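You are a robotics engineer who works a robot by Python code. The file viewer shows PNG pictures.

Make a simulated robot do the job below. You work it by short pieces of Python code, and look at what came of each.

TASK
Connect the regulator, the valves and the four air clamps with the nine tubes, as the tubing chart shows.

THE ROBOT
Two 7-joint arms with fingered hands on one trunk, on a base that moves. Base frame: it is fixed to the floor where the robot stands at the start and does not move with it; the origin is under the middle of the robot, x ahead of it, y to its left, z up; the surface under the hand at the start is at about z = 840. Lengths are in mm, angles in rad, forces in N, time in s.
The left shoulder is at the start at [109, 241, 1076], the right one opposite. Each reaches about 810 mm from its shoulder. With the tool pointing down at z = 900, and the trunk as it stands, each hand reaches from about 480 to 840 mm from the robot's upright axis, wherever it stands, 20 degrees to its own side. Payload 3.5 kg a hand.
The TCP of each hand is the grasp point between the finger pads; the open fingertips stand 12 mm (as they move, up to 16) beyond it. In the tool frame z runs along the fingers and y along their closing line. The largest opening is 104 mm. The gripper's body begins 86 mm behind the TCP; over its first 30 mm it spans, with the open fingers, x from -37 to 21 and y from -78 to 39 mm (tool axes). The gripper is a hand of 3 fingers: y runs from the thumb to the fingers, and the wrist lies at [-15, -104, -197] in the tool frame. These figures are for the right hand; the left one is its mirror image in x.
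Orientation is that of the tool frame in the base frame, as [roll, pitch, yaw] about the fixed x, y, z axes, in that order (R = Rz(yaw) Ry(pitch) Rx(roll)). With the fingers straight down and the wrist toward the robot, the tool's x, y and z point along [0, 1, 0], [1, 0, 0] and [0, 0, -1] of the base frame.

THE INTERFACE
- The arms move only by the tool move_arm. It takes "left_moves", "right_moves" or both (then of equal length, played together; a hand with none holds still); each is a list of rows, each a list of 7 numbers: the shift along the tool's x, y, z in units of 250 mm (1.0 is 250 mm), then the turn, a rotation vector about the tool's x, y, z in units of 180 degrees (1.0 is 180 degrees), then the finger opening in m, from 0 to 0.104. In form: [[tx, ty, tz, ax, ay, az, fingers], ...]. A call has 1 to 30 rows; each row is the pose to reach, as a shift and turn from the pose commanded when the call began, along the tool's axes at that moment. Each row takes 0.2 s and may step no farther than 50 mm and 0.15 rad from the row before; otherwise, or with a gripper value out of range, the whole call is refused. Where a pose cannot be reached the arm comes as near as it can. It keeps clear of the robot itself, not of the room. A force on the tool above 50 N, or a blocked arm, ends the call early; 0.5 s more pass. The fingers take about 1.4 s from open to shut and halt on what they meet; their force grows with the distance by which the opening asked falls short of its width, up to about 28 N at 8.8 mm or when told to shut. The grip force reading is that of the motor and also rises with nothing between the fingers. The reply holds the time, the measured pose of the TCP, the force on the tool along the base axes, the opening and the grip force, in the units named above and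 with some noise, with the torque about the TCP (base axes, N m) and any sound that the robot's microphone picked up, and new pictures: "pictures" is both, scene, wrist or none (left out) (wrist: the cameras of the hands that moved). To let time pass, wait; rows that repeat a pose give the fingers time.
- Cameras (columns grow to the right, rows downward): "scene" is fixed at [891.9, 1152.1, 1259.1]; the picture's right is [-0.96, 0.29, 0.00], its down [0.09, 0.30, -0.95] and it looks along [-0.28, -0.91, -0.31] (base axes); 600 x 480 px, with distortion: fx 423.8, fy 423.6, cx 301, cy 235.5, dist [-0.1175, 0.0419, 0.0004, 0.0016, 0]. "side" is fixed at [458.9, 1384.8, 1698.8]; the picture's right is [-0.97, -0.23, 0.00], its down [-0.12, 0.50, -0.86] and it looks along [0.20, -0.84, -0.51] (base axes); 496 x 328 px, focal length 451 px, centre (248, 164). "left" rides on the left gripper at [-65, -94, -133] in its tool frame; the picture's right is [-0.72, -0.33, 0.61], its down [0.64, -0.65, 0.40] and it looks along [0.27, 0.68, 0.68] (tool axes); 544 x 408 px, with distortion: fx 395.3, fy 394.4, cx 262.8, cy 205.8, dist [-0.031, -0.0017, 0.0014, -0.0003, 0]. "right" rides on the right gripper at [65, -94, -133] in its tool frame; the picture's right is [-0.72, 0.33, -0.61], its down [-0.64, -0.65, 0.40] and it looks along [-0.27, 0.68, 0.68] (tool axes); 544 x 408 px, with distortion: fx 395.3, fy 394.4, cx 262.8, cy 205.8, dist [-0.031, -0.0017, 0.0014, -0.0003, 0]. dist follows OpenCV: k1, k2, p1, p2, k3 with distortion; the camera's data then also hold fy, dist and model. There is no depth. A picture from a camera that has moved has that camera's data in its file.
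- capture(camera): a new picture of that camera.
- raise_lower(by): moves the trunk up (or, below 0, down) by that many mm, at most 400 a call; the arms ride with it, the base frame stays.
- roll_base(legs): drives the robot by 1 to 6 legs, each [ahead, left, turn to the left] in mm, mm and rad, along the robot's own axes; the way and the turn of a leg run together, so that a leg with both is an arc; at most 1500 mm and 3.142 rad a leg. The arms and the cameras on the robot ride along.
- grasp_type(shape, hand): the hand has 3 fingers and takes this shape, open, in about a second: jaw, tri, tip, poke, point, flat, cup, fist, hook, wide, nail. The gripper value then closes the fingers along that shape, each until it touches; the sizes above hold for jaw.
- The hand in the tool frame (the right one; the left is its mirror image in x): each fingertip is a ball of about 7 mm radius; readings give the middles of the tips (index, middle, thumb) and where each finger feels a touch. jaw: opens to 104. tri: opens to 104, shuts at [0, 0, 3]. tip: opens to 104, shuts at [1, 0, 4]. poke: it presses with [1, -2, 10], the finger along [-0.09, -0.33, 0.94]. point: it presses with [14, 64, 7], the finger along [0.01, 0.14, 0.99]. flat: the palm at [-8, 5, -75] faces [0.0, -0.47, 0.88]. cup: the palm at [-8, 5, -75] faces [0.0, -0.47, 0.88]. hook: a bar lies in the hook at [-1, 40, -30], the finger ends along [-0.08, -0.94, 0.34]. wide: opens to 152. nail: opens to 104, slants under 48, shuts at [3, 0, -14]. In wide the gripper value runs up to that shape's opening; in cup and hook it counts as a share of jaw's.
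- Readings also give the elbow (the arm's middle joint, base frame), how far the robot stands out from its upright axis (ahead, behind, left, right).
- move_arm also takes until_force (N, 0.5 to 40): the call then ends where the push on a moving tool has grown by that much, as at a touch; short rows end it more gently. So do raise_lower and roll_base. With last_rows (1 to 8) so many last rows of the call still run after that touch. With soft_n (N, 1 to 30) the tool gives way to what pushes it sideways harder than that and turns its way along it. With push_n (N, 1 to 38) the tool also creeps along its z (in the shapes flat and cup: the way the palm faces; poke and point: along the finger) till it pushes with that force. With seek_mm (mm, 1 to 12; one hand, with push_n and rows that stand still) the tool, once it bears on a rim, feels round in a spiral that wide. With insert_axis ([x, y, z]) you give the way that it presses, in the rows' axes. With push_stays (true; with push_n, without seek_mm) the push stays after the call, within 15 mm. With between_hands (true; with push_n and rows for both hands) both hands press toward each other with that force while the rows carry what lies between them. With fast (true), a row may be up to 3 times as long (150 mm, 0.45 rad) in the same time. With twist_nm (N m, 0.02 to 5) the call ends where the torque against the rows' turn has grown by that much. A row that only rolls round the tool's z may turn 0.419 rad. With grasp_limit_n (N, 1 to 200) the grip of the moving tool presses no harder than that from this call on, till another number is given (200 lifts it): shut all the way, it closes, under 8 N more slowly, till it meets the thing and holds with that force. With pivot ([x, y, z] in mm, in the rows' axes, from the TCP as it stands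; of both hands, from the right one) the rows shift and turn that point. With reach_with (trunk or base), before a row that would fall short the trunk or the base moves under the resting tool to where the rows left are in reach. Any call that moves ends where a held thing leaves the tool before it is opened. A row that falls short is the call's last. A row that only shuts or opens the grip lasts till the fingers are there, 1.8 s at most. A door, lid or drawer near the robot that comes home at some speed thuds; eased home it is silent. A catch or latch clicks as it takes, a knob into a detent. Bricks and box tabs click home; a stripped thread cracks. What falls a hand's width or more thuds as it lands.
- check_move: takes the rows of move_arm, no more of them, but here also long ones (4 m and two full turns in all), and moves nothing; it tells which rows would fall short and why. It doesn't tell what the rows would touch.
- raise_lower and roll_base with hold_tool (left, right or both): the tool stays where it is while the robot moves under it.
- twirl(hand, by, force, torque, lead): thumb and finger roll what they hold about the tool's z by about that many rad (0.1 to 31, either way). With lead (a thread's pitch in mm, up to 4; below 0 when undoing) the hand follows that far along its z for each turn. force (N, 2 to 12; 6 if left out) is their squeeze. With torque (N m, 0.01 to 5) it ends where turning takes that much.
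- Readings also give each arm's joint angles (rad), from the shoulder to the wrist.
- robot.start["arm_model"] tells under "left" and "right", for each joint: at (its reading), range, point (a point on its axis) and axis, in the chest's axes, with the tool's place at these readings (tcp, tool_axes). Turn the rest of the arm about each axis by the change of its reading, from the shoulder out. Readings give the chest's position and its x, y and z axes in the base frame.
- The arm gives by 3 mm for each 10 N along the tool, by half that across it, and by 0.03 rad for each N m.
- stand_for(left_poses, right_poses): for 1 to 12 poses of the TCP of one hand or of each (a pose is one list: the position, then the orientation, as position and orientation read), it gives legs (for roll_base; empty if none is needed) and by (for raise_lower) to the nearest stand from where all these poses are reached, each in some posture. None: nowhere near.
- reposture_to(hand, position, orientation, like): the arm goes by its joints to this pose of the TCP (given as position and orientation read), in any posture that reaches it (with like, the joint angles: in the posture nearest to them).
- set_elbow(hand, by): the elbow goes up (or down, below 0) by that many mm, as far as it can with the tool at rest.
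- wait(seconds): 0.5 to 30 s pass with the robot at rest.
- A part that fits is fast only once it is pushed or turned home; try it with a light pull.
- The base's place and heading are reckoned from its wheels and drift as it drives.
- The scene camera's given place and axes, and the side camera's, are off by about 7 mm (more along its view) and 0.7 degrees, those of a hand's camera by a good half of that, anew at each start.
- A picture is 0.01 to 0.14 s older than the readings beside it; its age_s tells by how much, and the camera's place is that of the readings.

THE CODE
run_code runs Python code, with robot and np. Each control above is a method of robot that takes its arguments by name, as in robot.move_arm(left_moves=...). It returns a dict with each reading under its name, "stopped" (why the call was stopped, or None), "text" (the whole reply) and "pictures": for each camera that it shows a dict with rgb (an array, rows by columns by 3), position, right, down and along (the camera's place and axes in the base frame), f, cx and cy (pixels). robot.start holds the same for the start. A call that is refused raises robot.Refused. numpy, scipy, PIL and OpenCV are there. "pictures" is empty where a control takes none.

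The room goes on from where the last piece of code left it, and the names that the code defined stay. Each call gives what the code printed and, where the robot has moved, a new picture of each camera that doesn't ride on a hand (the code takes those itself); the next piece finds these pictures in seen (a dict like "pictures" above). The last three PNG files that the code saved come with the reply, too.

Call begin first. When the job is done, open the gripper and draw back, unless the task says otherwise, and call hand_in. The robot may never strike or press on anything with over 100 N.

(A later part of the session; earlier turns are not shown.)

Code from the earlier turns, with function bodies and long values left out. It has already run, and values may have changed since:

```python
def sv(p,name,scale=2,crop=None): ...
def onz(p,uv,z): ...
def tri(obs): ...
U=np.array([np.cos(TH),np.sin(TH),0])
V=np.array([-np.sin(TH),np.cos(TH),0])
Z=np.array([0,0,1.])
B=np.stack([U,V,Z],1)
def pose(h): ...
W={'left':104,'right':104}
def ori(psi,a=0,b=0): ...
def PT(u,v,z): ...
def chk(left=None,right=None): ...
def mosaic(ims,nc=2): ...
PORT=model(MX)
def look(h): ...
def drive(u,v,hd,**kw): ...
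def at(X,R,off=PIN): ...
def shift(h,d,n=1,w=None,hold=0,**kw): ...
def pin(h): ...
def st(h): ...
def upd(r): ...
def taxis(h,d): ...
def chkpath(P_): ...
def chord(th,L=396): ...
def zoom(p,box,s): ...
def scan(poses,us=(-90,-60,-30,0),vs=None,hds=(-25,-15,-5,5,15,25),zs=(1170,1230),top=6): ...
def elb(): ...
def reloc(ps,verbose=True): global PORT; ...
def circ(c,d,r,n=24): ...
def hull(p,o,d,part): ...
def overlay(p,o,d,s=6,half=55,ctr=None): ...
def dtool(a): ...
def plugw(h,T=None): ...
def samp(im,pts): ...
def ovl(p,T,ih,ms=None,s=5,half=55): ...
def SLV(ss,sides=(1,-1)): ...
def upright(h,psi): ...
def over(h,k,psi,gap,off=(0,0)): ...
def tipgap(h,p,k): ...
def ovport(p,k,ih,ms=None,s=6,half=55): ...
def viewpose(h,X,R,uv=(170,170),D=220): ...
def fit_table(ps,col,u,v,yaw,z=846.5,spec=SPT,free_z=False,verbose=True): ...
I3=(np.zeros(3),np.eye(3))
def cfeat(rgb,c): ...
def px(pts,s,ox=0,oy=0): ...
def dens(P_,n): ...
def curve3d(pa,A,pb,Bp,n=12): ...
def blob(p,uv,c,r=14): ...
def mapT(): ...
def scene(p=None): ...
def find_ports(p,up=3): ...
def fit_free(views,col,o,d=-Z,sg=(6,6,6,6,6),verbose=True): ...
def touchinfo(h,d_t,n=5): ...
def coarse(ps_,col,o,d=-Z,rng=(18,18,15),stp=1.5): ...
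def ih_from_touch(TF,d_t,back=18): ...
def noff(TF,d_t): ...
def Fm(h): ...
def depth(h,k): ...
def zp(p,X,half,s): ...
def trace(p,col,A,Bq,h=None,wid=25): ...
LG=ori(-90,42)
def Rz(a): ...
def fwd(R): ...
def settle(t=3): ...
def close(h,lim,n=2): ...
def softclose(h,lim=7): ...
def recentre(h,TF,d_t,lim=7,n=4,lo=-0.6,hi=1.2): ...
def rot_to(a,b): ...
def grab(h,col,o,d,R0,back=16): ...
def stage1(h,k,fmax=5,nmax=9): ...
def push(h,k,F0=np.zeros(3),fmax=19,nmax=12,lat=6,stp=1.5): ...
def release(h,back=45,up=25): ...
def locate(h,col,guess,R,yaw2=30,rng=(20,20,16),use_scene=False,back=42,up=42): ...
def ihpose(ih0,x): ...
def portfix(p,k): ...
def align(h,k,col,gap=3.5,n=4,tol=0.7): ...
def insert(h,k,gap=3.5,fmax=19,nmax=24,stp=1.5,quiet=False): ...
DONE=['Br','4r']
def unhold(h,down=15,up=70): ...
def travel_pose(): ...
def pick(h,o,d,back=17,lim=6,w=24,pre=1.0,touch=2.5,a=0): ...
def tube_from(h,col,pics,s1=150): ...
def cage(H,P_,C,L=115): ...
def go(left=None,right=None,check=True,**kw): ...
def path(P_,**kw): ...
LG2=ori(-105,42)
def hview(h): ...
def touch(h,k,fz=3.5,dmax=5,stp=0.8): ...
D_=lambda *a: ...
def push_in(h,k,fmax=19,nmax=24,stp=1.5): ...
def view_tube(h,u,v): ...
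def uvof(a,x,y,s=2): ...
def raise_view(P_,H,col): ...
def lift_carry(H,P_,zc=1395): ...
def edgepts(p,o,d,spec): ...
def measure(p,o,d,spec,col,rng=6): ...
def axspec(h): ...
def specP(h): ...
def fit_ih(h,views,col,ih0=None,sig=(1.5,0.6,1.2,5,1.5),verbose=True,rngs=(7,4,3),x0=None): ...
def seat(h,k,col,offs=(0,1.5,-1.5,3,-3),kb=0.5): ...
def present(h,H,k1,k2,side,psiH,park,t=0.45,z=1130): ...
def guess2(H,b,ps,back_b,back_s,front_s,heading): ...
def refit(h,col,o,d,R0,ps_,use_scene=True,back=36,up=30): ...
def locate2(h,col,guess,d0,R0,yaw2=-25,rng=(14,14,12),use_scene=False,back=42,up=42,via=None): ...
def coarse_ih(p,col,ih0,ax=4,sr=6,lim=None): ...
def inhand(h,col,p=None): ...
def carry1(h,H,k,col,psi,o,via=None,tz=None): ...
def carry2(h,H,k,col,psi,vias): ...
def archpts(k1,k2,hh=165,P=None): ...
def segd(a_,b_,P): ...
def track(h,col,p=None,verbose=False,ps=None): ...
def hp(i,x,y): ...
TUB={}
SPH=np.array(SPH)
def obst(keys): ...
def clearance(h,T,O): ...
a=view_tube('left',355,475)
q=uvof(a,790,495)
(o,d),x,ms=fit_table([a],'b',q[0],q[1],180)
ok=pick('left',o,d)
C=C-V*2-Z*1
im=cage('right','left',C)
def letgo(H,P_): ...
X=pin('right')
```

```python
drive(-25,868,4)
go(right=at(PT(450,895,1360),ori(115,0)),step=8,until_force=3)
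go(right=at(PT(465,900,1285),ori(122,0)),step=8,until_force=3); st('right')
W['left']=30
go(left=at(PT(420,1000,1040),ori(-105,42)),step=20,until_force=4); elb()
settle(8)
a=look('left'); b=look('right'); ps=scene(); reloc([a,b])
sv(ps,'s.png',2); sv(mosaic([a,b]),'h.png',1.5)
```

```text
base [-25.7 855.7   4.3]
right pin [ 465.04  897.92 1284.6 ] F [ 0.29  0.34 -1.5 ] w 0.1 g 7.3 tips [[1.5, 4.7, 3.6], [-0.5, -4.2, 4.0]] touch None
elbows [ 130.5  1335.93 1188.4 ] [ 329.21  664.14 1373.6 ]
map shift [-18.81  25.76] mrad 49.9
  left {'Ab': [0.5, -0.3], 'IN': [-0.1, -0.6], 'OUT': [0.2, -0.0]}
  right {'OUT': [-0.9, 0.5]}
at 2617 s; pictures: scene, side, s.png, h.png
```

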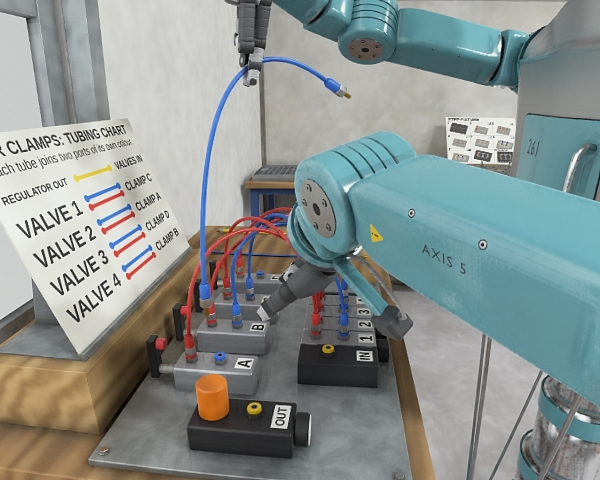

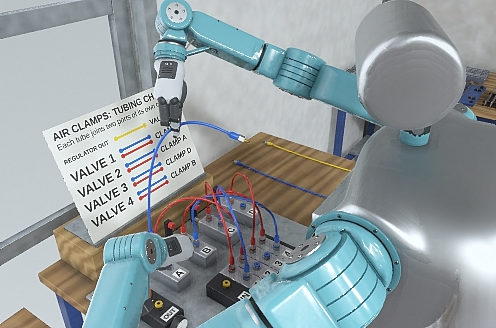

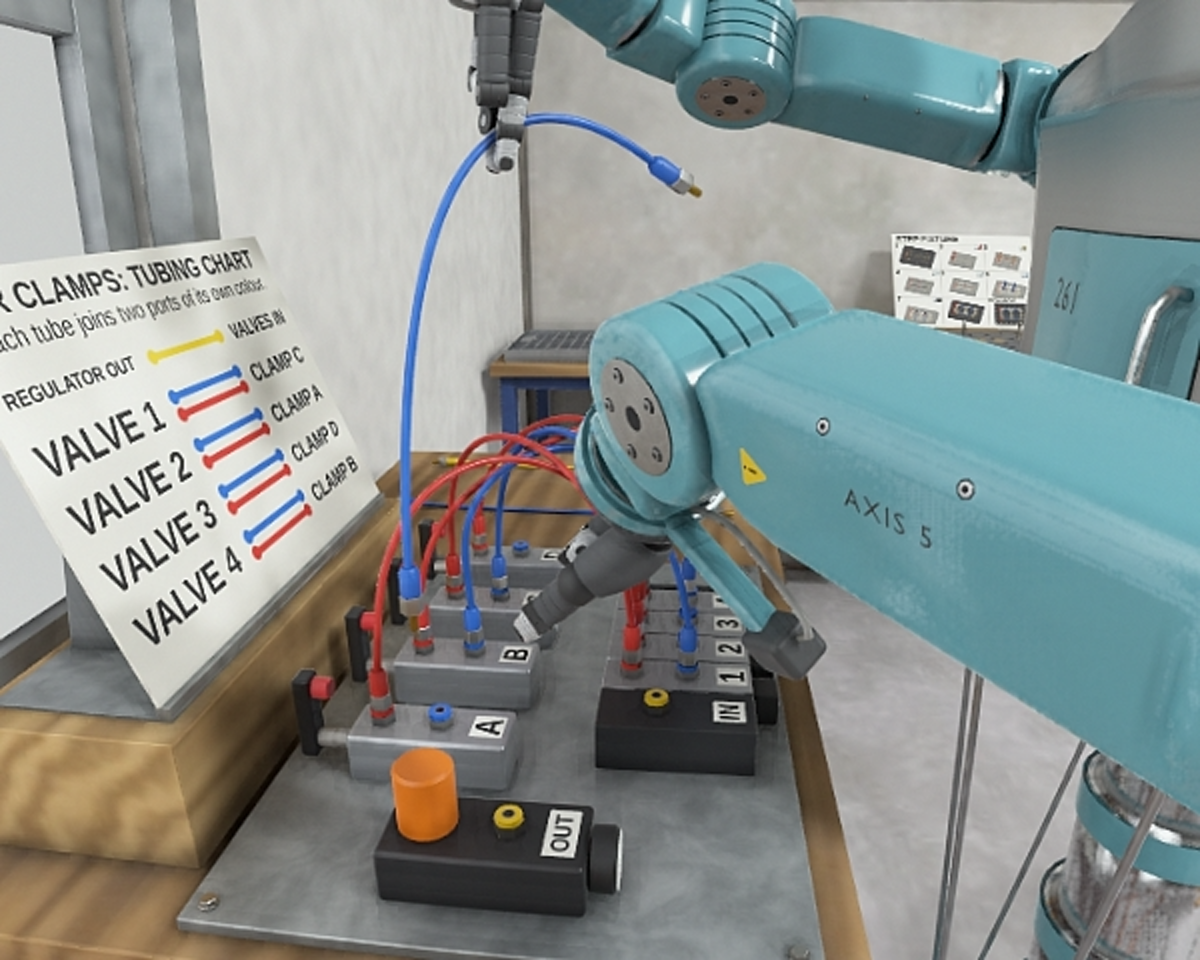

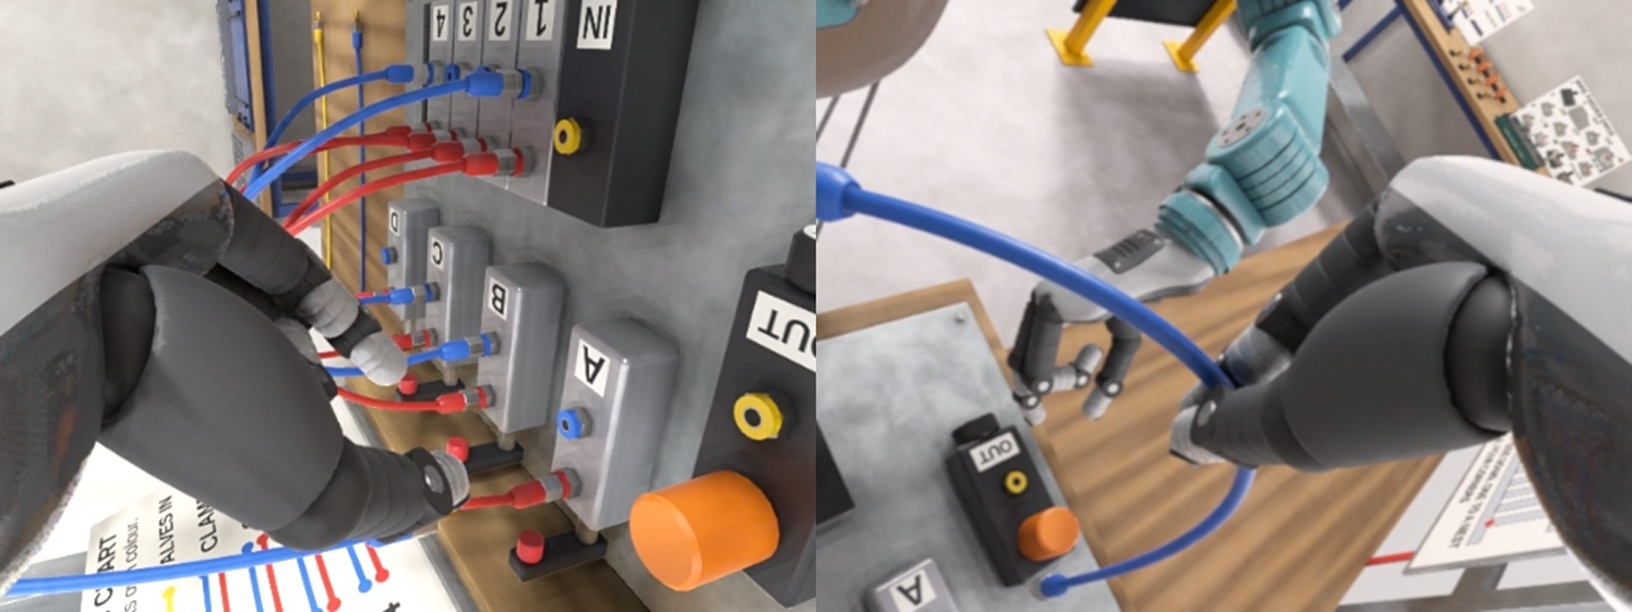

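```python
for xy in ((1070,48),(1183,58),(1312,105)): print(B.T@onz(b,px([xy],1.5,816)[0],0))
print(B.T@onz(b,px([(1400,10)],1.5,816)[0],850),B.T@onz(b,px([(1530,170)],1.5,816)[0],850))
g,e=tri([(b,px([(1043,588)],1.5,816)[0]),(ps,px([(413,614)],2)[0])]); print(B.T@g,e)
o,d,ps_=locate2('left','b',g,-Z,LG2,yaw2=22); elb()
im=grab('left','b',o,d,LG2); st('left'); elb()
sv(im,'g.png',1.5)
```

```text
[-961.53 2232.33    0.  ]
[-987.69 2860.87    0.  ]
[-774.84 3764.59    0.  ]
[-497.12 2969.18  850.  ] [ 195.27 3371.65  850.  ]
[ 523.5   954.78 1003.81] [1.8155490173786097, 1.8155490173786928]
left off by 5.6 0.004
left off by 3.8 0.003
coarse [ 521.5   950.78 1005.81] score 12.5
plug [ 521.72  951.36 1005.92] dir [-0.02  0.01 -1.  ] pts [33, 33] rms 0.41 sd [0.11 0.18 0.16 0.48 0.42]
elbows [ 183.84 1299.9  1193.1 ] [ 329.21  664.14 1373.6 ]
left off by 3.4 0.006
touch [[-2.0, 6.0, 2.8], [-0.8, -7.3, 2.2]] tips [[-0.8, 9.6, 4.1], [-0.3, -12.6, 2.9]] | n of touch [1.95 1.43] n of tips [0.19 0.63] gap 22.2 g 6.9
 offset 1.94
touch [[-2.2, 6.1, 2.9], [-1.9, -7.1, 2.0]] tips [[-1.3, 9.7, 5.0], [0.7, -12.9, 2.8]] | n of touch [2.05 2.38] n of tips [-0.05 -0.05] gap 22.6 g 6.9
 offset 2.96
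touch [[-1.0, 5.1, 4.1], [-0.1, -8.2, 4.1]] tips [[-1.1, 10.1, 3.9], [0.1, -13.8, 2.4]] | n of touch [ 0.34 -0.37] n of tips [0.55 0.67] gap 23.9 g 7.1
 offset -0.46
 in hand score 25.6 [-1.72 -0.14 -0.51] yaw -3.5 d [-0.7  -0.06  0.71]
left pin [ 520.41  953.24 1023.27] F [-0.28 -0.11  1.  ] w 6.1 g 10.2 tips [[-0.8, 9.5, 5.3], [-0.4, -12.4, 3.6]] touch [[-1.4, 5.9, 3.7], None, [-0.8, -8.9, 3.0]]
elbows [ 212.13 1255.66 1176.1 ] [ 329.21  664.14 1373.6 ]
at 2663 s; pictures: scene, side, o.png, g.png
```

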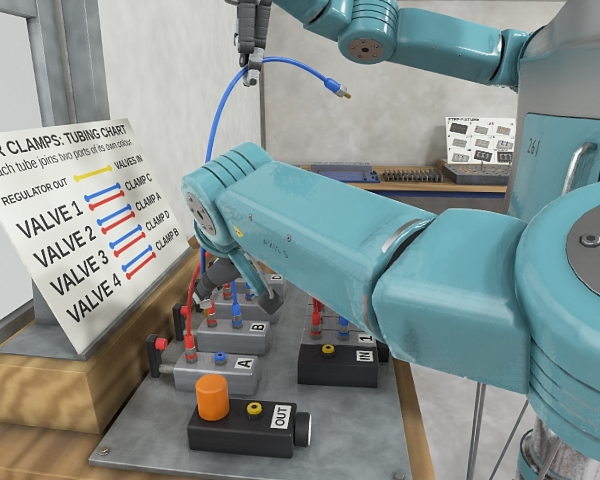

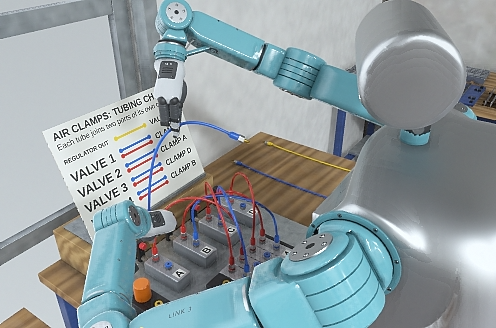

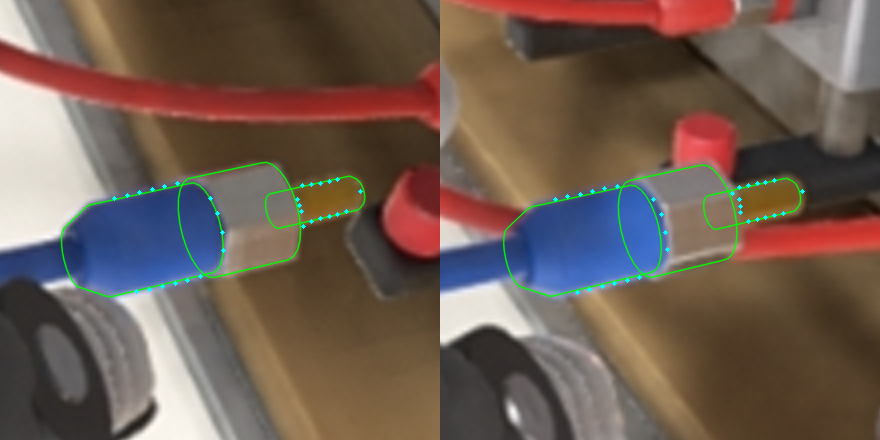

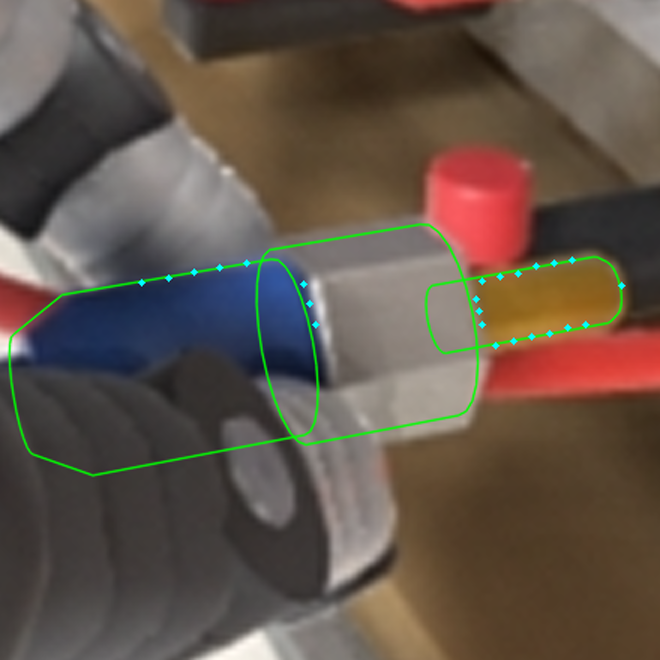

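```python
import inspect
st('left'); st('right'); print(B.T@o, DONE)
print({k:(B.T@v).round(0).tolist() for k,v in PORT.items()})
sv(scene(),'s.png',2); sv(mosaic([look('left'),look('right')]),'h.png',1.5)
```

```text
left pin [ 520.41  953.24 1023.27] F [-0.28 -0.11  1.  ] w 6.1 g 10.2 tips [[-0.8, 9.5, 5.3], [-0.4, -12.4, 3.6]] touch [[-1.4, 5.9, 3.7], None, [-0.8, -8.9, 3.0]]
right pin [ 464.97  898.11 1284.9 ] F [ 0.15 -0.37 -0.4 ] w 0.1 g 6.7 tips [[1.5, 4.7, 3.6], [-0.5, -4.2, 4.0]] touch None
[ 521.72  951.36 1005.92] ['Br', '4r', 'Bb', '4b', 'Ar', '2r', 'Cr', '1r', 'Cb', '1b', 'Dr', '3r']
{'1r': [395.0, 817.0, 902.0], '1b': [350.0, 815.0, 902.0], '2r': [397.0, 772.0, 902.0], '2b': [352.0, 770.0, 902.0], '3r': [400.0, 727.0, 902.0], '3b': [355.0, 725.0, 902.0], '4r': [402.0, 682.0, 902.0], '4b': [357.0, 680.0, 902.0], 'Ar': [571.0, 912.0, 902.0], 'Ab': [526.0, 909.0, 902.0], 'Br': [577.0, 807.0, 902.0], 'Bb': [532.0, 805.0, 902.0], 'Cr': [582.0, 702.0, 902.0], 'Cb': [538.0, 700.0, 902.0], 'Dr': [588.0, 597.0, 902.0], 'Db': [543.0, 595.0, 902.0], 'IN': [370.0, 866.0, 902.0], 'OUT': [447.0, 1011.0, 902.0]}
at 2664 s; pictures: scene, side, s.png, h.png
```

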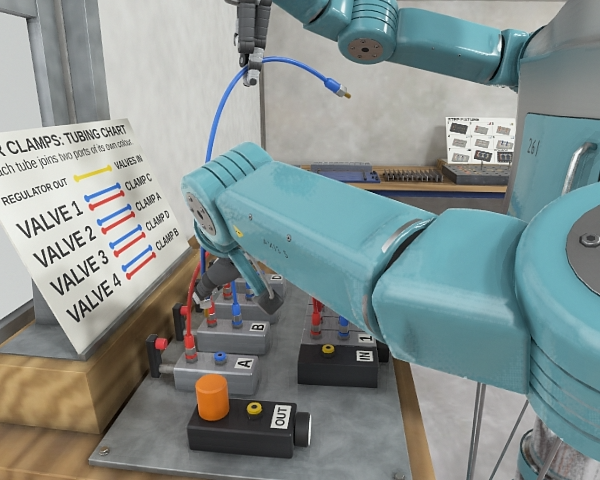

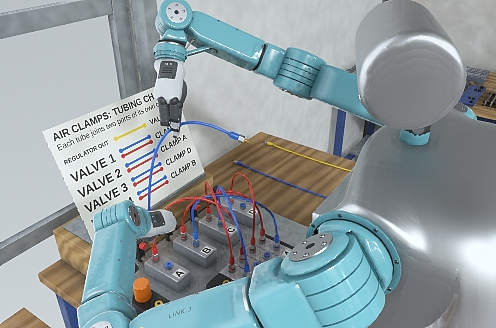

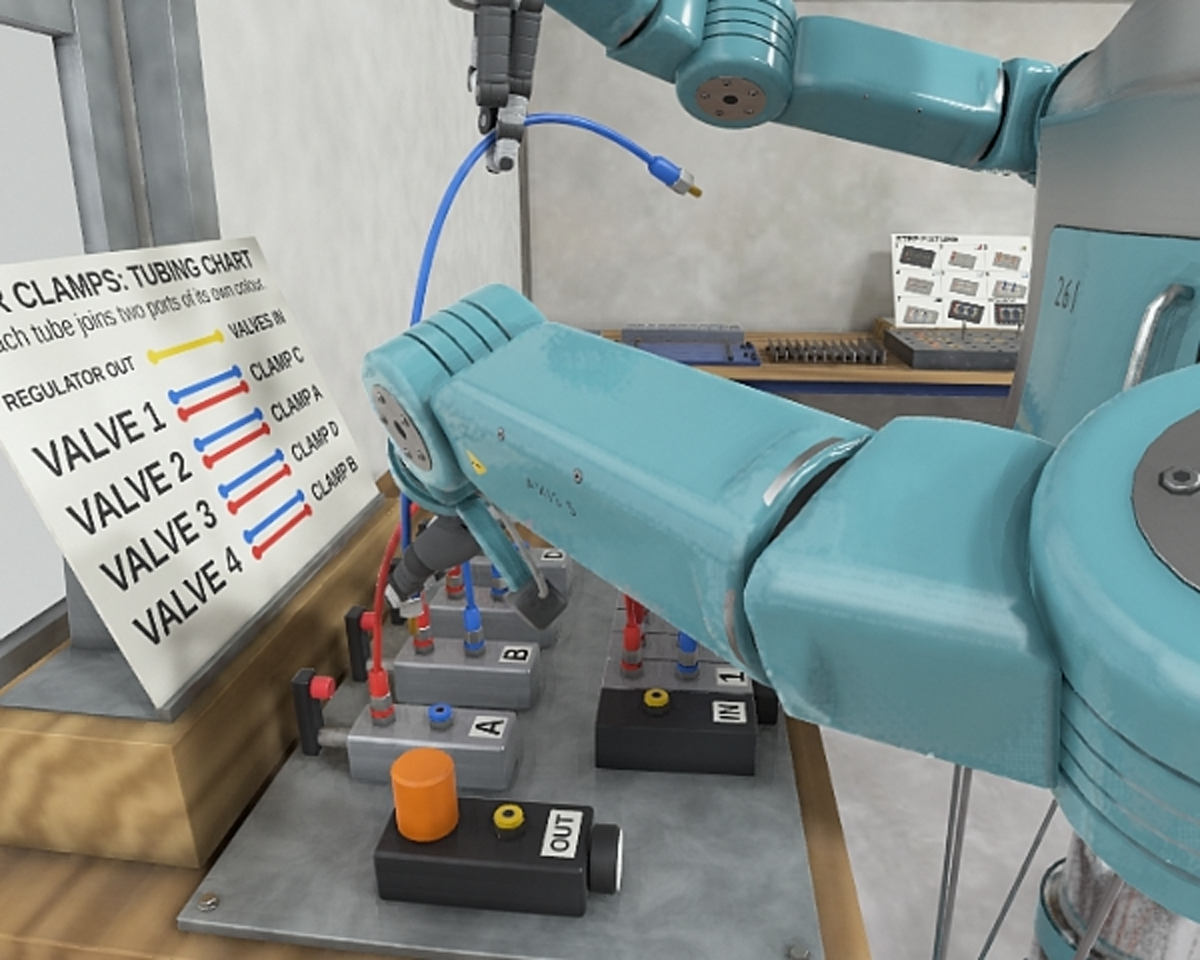

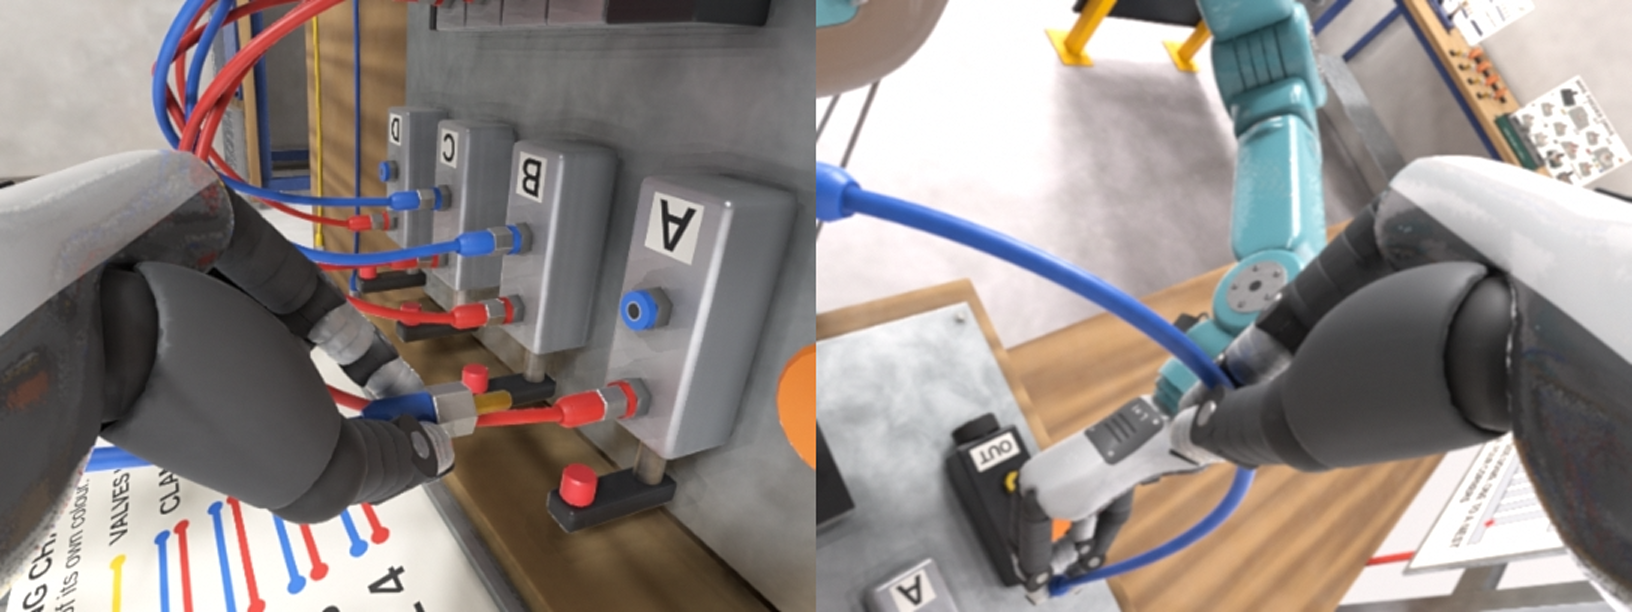

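```python
O=obst(['Ar','Bb','Br'])
for psi in (-90,-100,-110,-120,-130):
    print(psi,clearance('left',over('left','Ab',psi,-20),O), chk(left=over('left','Ab',psi,-24)).split('\n')[0][:100])
print(TUB.keys())
```

```text
-90 (33, 'thumb', 'Ar') every row is in reach
-100 (31, 'thumb', 'Ar') every row is in reach
-110 (29, 'thumb', 'Ar') every row is in reach
-120 (27, 'thumb', 'Ar') every row is in reach
-130 (25, 'thumb', 'Ar') every row is in reach
dict_keys(['4b', '4r', '2r', '1b', '1r'])
at 2664 s; pictures: scene, side
```

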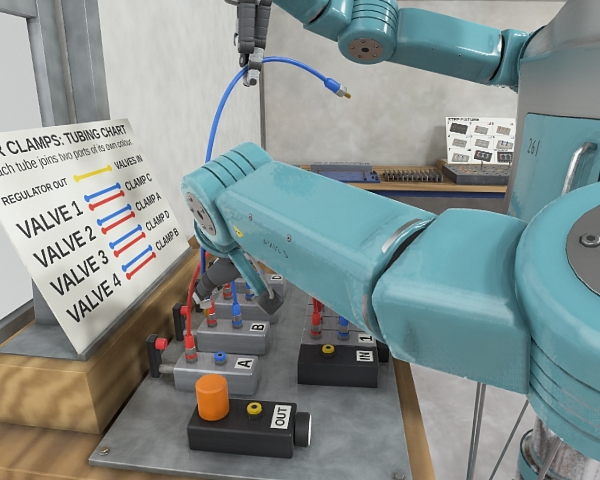

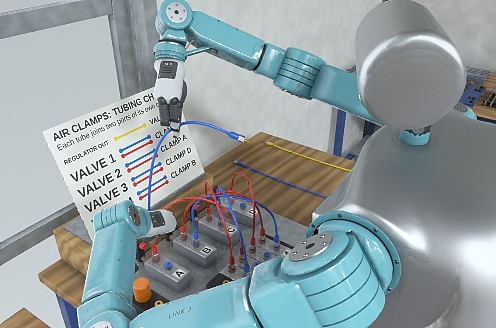

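```python
T=over('left','Ab',-110,-20); cam=B.T@(T[0]+T[1]@np.array([-65,-94,-133.])); print('cam',cam,'wrist',B.T@(T[0]+T[1]@np.array([15,-104,-197.])))
print('knob',B.T@PORT['OUT']+[55,8,33])
im2=carry1('left','right','Ab','b',-110,o,via=[(50,(0,15))])
sv(im2,'o.png',1); sv(scene(),'s.png',2)
```

```text
cam [ 425.81 1048.47  959.81] wrist [ 443.14 1059.41 1060.68]
knob [ 502.19 1018.57  934.72]
piv 0.2 [26]
piv 0.4 [26]
left pin [525.23 910.99 942.47] F [0.  0.  0.1] w 6.4 g 10.4 tips [[-0.8, 9.5, 5.3], [-0.4, -12.4, 3.6]] touch [[-1.0, 5.4, 3.5], None, [-0.3, -8.0, 2.5]]
right pin [ 469.16  856.11 1185.  ] F [-0.48 -0.41 -0.1 ] w 0.1 g 7.2 tips [[1.5, 4.7, 3.6], [-0.5, -4.2, 4.0]] touch None
elbows [ 204.76 1206.28 1131.2 ] [ 334.27  602.26 1303.2 ]
every row is in reach
at 2672 s; pictures: scene, side, o.png, s.png
```

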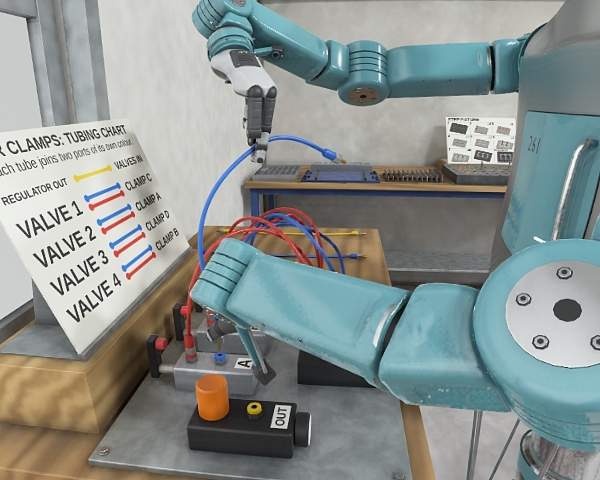

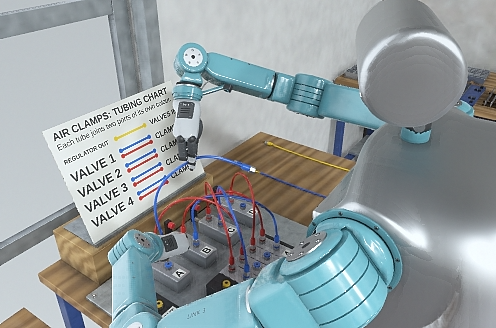

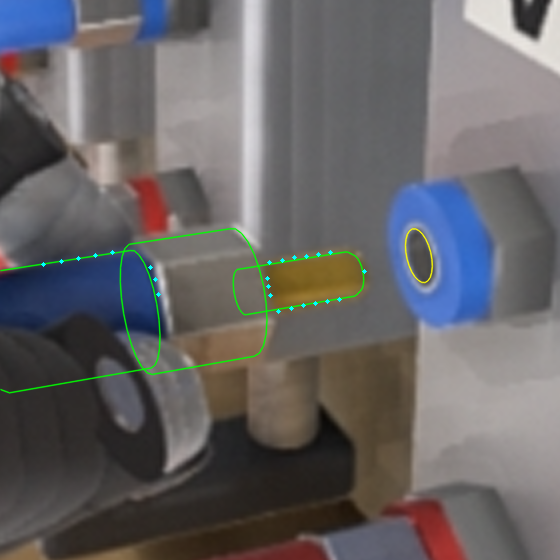

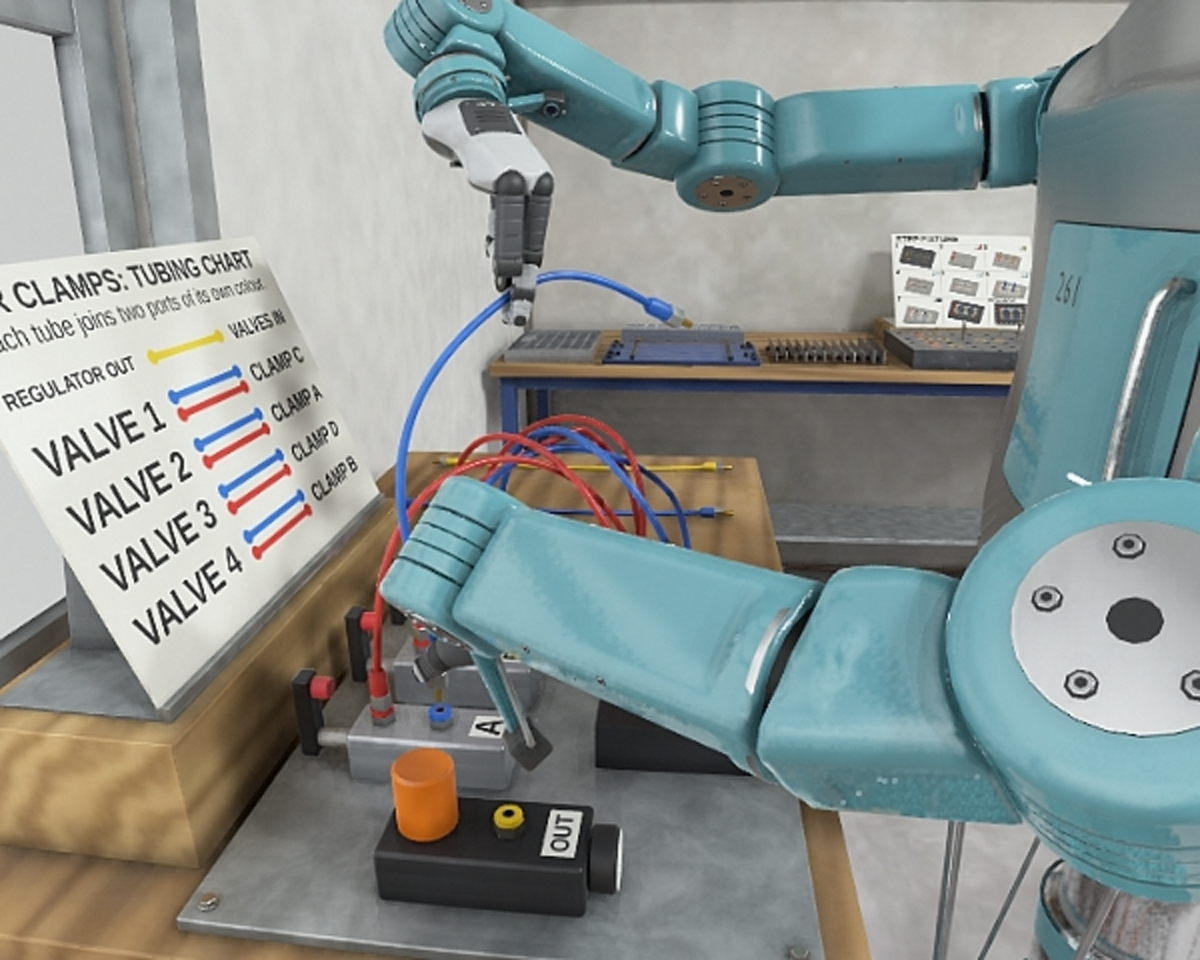

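```python
shift('right',-Z*5,n=2)
why=seat('left','Ab','b'); st('left'); st('right')
```

```text
align err [ 1.6  -2.09 -6.11] dl [ 0.17  0.2  -0.13] ['Ab'] axis [-0.    0.01] piv -0.1 [26]
 align err [ 0.14  1.07 -0.45] dl [0. 0. 0.] [] axis [ 0.01 -0.  ] piv 1.0 [26]
 align err [ 0.15  0.91 -0.49] dl [0. 0. 0.] [] axis [ 0.01 -0.  ] piv 0.9 [26]
 align err [-0.05 -0.88  0.99] dl [0. 0. 0.] [] axis [0.01 0.01] piv 0.4 [23]
 tip y -2.5 toward camera 1.3 hv [ 0.56 -0.83]
>> heard: snap
c2.5 d0.2 F(-0.2,0.2,0.1) | c4.0 d2.2 F(-0.1,0.5,0.2) | c5.5 d3.2 F(-0.0,0.1,0.6) | c7.0 d4.1 F(-0.3,-0.5,1.3) | c8.5 d4.3 F(0.1,-0.1,3.5) | c10.0 d6.6 F(-0.3,0.0,3.4) | c11.5 d7.7 F(-0.7,0.1,4.6) | c13.0 d7.2 F(-0.6,0.5,7.0) | c14.5 d7.6 F(-0.6,-0.5,7.2) | c16.0 d8.7 F(0.0,0.5,8.2) | c17.5 d9.1 F(-0.3,0.5,9.8) | c19.0 d10.4 F(-0.9,-0.3,11.2) | c20.5 d12.9 F(0.1,-0.4,10.0) | c22.0 d14.2 F(-0.2,0.6,9.9)
-> snap end [0.47 0.86] lat [-0.85 -0.13]
left pin [526.37 909.86 918.87] F [ 0.18  0.08 10.1 ] w 6.7 g 10.1 tips [[-1.2, 8.4, 3.9], [-0.2, -11.2, 2.1]] touch [[-2.5, 8.3, 4.5], None, [-1.0, -5.5, 2.9]]
right pin [ 469.28  856.06 1180.5 ] F [0.81 0.66 0.3 ] w 0.1 g 7.4 tips [[1.5, 4.7, 3.6], [-0.5, -4.2, 4.0]] touch None
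at 2692 s; pictures: scene, side, o.png
```

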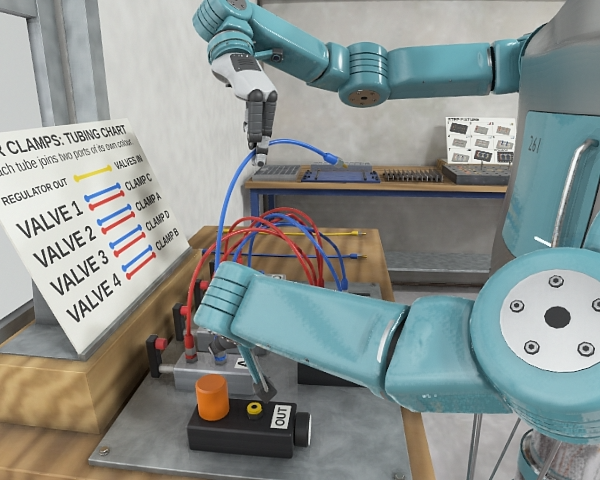

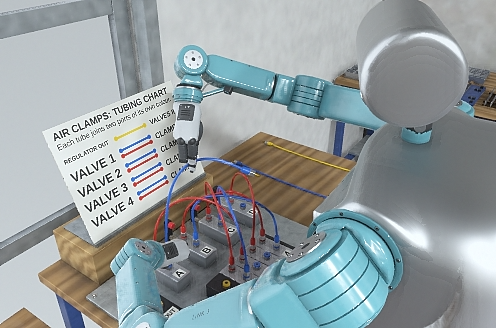

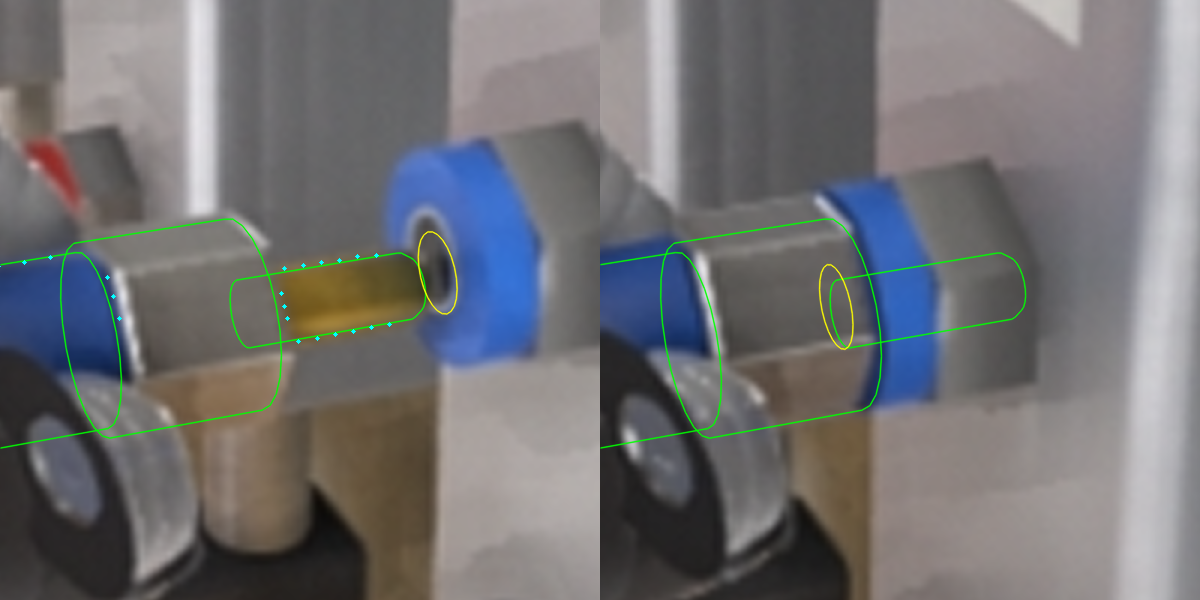

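```python
shift('right',-Z*15+U*5,n=4); release('left',60,40); DONE.append('Ab')
park=at(PT(370,950,1030),ori(-95,42))
W['left']=30
go(left=park,step=12,until_force=3)
A_,B_=PORT['Ab'],PORT['2b']; dl=(B_-A_)/np.linalg.norm(B_-A_); n=np.cross(Z,dl); n*=np.sign(n@V)
X=A_+(B_-A_)*0.45+n*25; X[2]=1150
print(B.T@X, chk(right=at(X,ori(126,-15))).split('\n')[0])
go(right=at(X,ori(126,-15)),step=8,astep=0.05,until_force=2.5)
st('right'); elb(); settle(3)
ps=scene(); b=look('right'); a=look('left'); reloc([a,b])
sv(ps,'s.png',2); sv(mosaic([a,b]),'h.png',1.5)
```

```text
[ 432.11  865.99 1150.  ] every row is in reach
right off by 3.5 0.008
right pin [ 428.63  865.63 1150.02] F [-0.15 -0.17  0.  ] w 0.1 g 6.8 tips [[1.5, 4.7, 3.6], [-0.5, -4.2, 4.0]] touch None
elbows [ 121.84 1302.47 1138.1 ] [ 315.88  538.47 1254.  ]
map shift [-19.16  26.3 ] mrad 49.7
  left {'3b': [0.3, -0.7], '2b': [0.1, -0.5], 'IN': [-0.1, -0.2]}
  right {'IN': [0.1, 0.5], 'OUT': [0.1, 0.2]}
at 2710 s; pictures: scene, side, s.png, h.png
```

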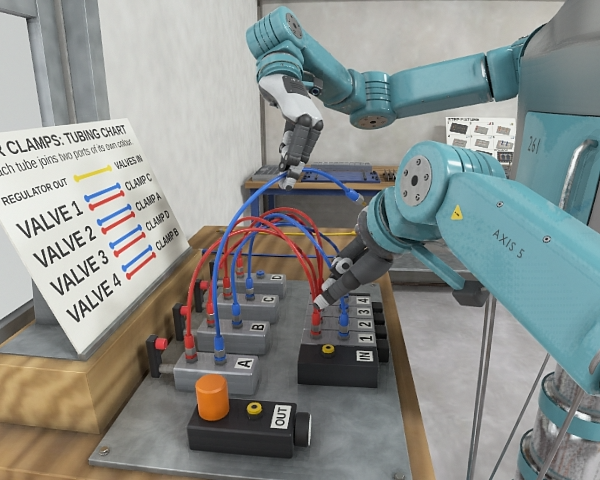

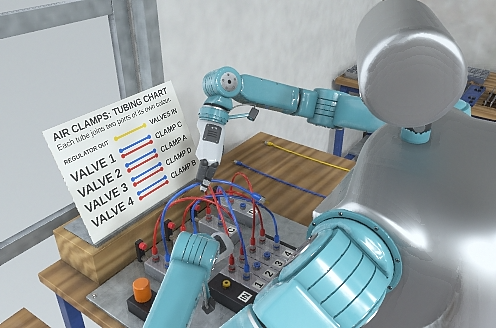

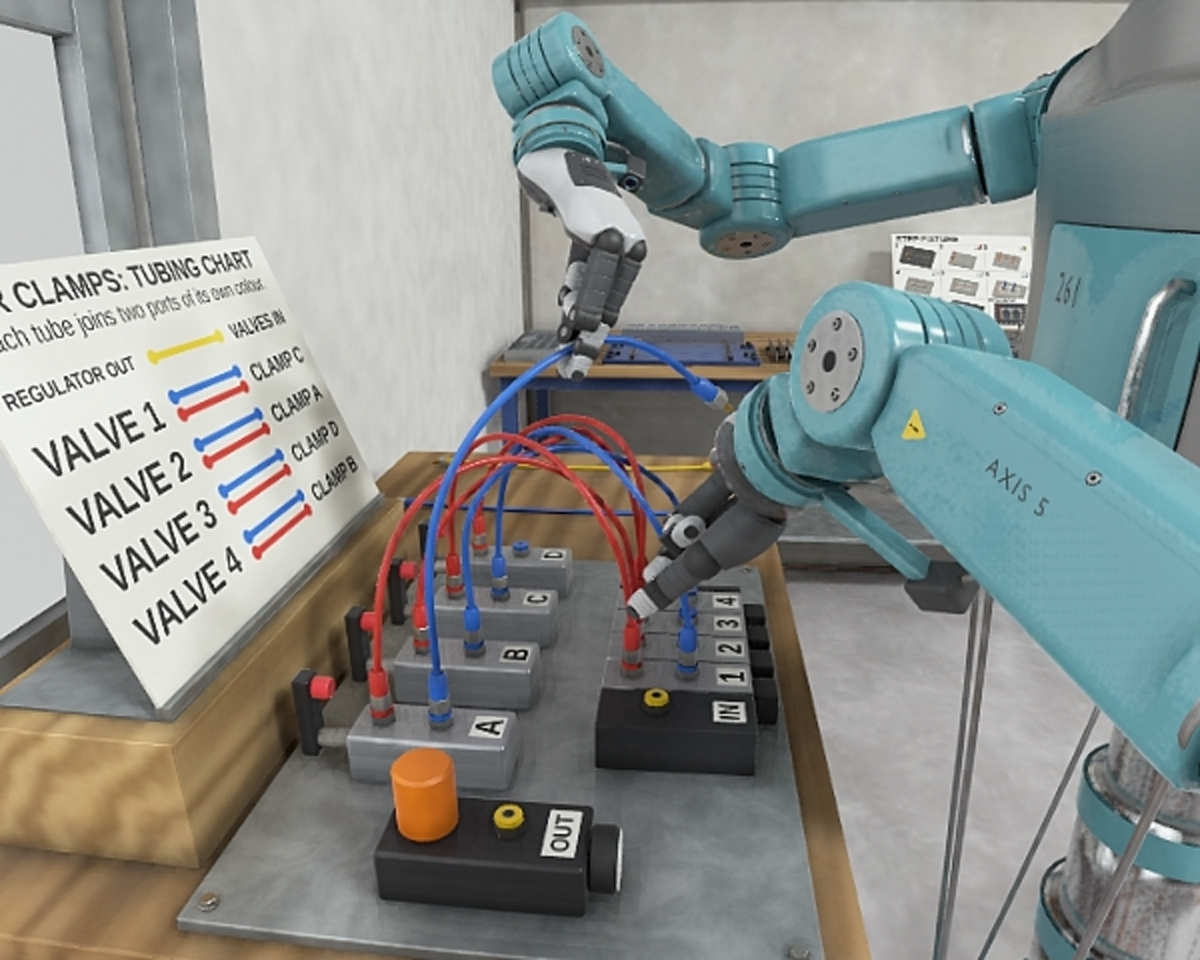

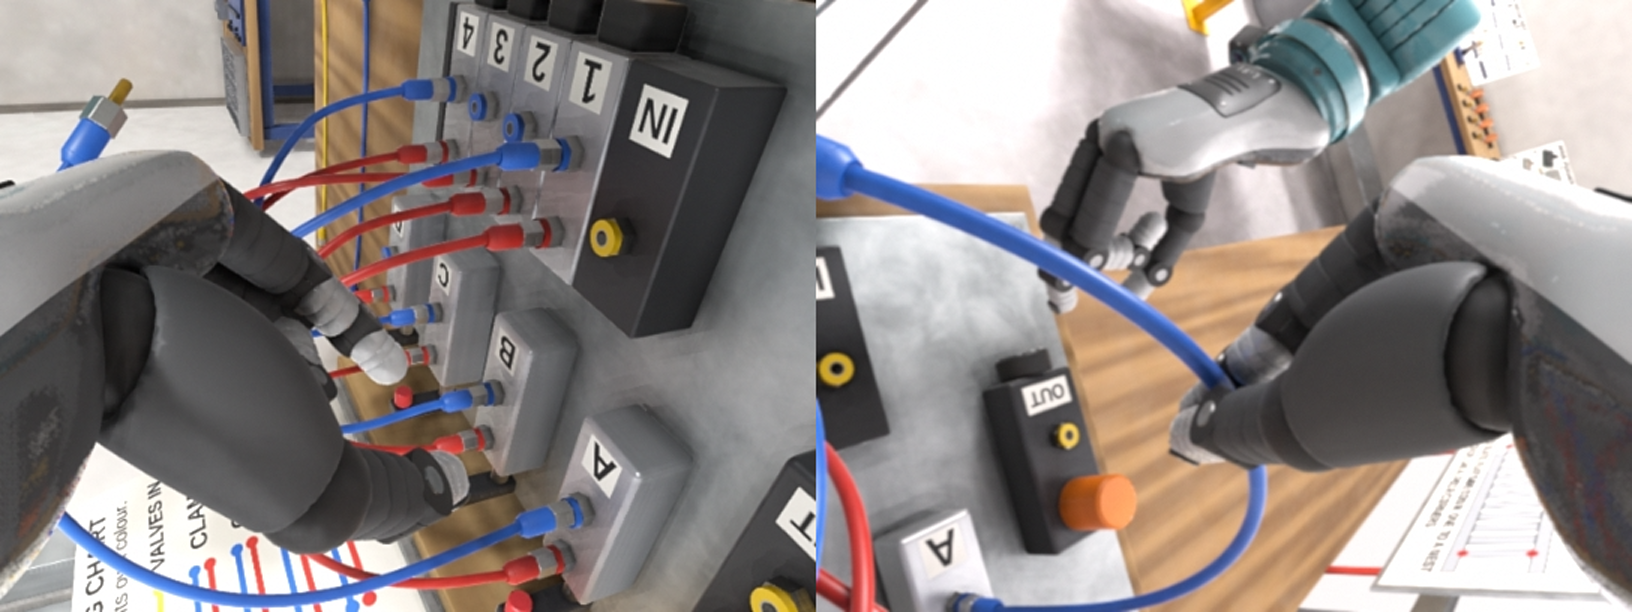

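```python
Xb,e=tri([(b,px([(853,180)],1.5,816)[0]),(ps,px([(694,383)],2)[0]),(a,px([(68,163)],1.5)[0])]); print(B.T@Xb,e)
g,e=tri([(ps,px([(724,404)],2)[0]),(a,px([(113,104)],1.5)[0])]); print(B.T@g,e)
d0=(g-Xb)/np.linalg.norm(g-Xb); print(np.linalg.norm(g-Xb),B.T@d0, 'LG',B.T@LG, 'LG2',B.T@LG2)
for psi in (-85,-95,-105,-115):
    R0=ori(psi,42); R=rot_to(-Z,d0)@R0; T=at(g-d0*16,R)
    print(psi,chk(left=T).split('\n')[0][:100],'cam',B.T@(T[0]+R@np.array([-65,-94,-133.])),'wrist',B.T@(T[0]+R@np.array([15,-104,-197.])))
O=obst(['1b','1r','2r','4b','4r','3r'])
for psi in (-60,-70,-80,-90,-100,-110):
    print(psi,clearance('left',over('left','2b',psi,-20),O), chk(left=over('left','2b',psi,-24)).split('\n')[0][:100])
```

```text
[ 350.56  793.27 1126.36] [0.27154657866136644, 1.147410749146762, 1.3537346898740943]
[ 329.21  779.55 1106.62] [0.5261225350932985, 0.5261225350935704]
32.1502292228139 [-0.66 -0.43 -0.61] LG [[ 0.74  0.    0.67]
 [ 0.   -1.    0.  ]
 [ 0.67  0.   -0.74]] LG2 [[ 0.72 -0.26  0.65]
 [-0.19 -0.97 -0.17]
 [ 0.67  0.   -0.74]]
-85 every row is in reach cam [ 257.07  908.87 1215.26] wrist [ 333.61  959.36 1262.04]
-95 every row is in reach cam [ 264.66  927.61 1194.04] wrist [ 342.98  975.21 1240.9 ]
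-105 every row is in reach cam [ 275.7   942.8  1171.55] wrist [ 355.45  987.4  1218.95]
-115 every row is in reach cam [ 289.85  953.99 1148.46] wrist [ 370.66  995.53 1196.85]
-60 (22, 'thumb', '1b') every row is in reach
-70 (19, 'thumb', '1b') every row is in reach
-80 (16, 'thumb', '1b') every row is in reach
-90 (12, 'thumb', '1b') every row is in reach
-100 (7, 'thumb', '1b') every row is in reach
-110 (2, 'thumb', '1b') every row is in reach
at 2710 s; pictures: scene, side
```

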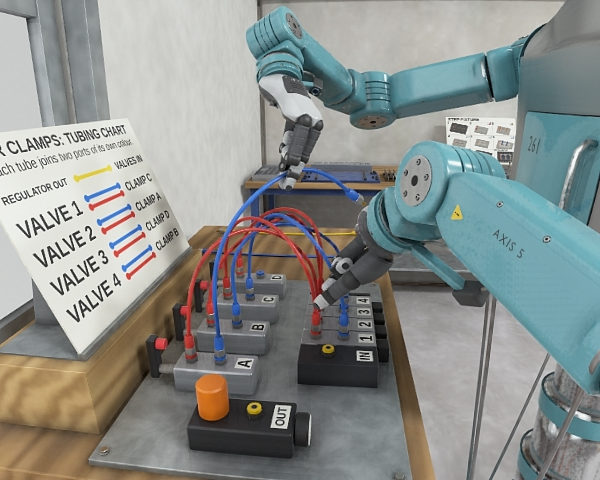

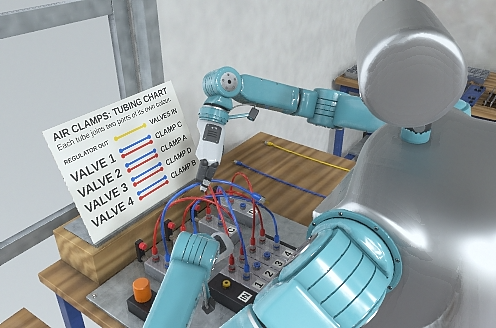

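```python
def hh(Tl,Tr=None):
    Tr=Tr or pose('right')
    Xl=Tl[0]+SPH[:,:3]@Tl[1].T; Xr=Tr[0]+(SPH[:,:3]*[-1,1,1])@Tr[1].T
    Dm=np.linalg.norm(Xl[:,None]-Xr[None],axis=2)-SPH[:,3:4]-SPH[None,:,3]
    i,j=np.unravel_index(Dm.argmin(),Dm.shape); return round(Dm[i,j]),int(SPH[i,4]),int(SPH[j,4])
Rt=rot_to(-Z,d0)
for R0 in (ori(-80,42),ori(-90,42)):
  for yw in (22,-22,0):
    Ri=Rz(yw)@R0; X=g+Rt@(Z*58-fwd(Ri)*42-Ri[:,1]*18); T=at(X,Rt@Ri)
    print(yw,B.T@X,hh(T),chk(left=T).split('\n')[0][:80], B.T@(T[0]+T[1]@np.array([15,-104,-197.])))
  print('grab',hh(at(g-16*d0,Rt@R0)))
```

```text
22 [ 336.14  806.01 1175.21] (14, 3, 3) every row is in reach [ 322.08  921.9  1368.94]
-22 [ 335.97  834.21 1155.8 ] (22, 1, 3) every row is in reach [ 347.54 1031.99 1264.93]
0 [ 333.57  821.35 1167.33] (19, 3, 3) every row is in reach [ 323.93  985.17 1322.99]
grab (8, 3, 0)
22 [ 334.36  813.16 1172.17] (17, 3, 3) every row is in reach [ 320.13  952.15 1350.03]
-22 [ 338.64  838.71 1149.79] (21, 1, 0) every row is in reach [ 364.64 1045.86 1236.8 ]
0 [ 334.05  827.63 1162.45] (20, 3, 3) every row is in reach [ 332.1  1008.97 1297.62]
grab (7, 3, 0)
at 2710 s; pictures: scene, side
```

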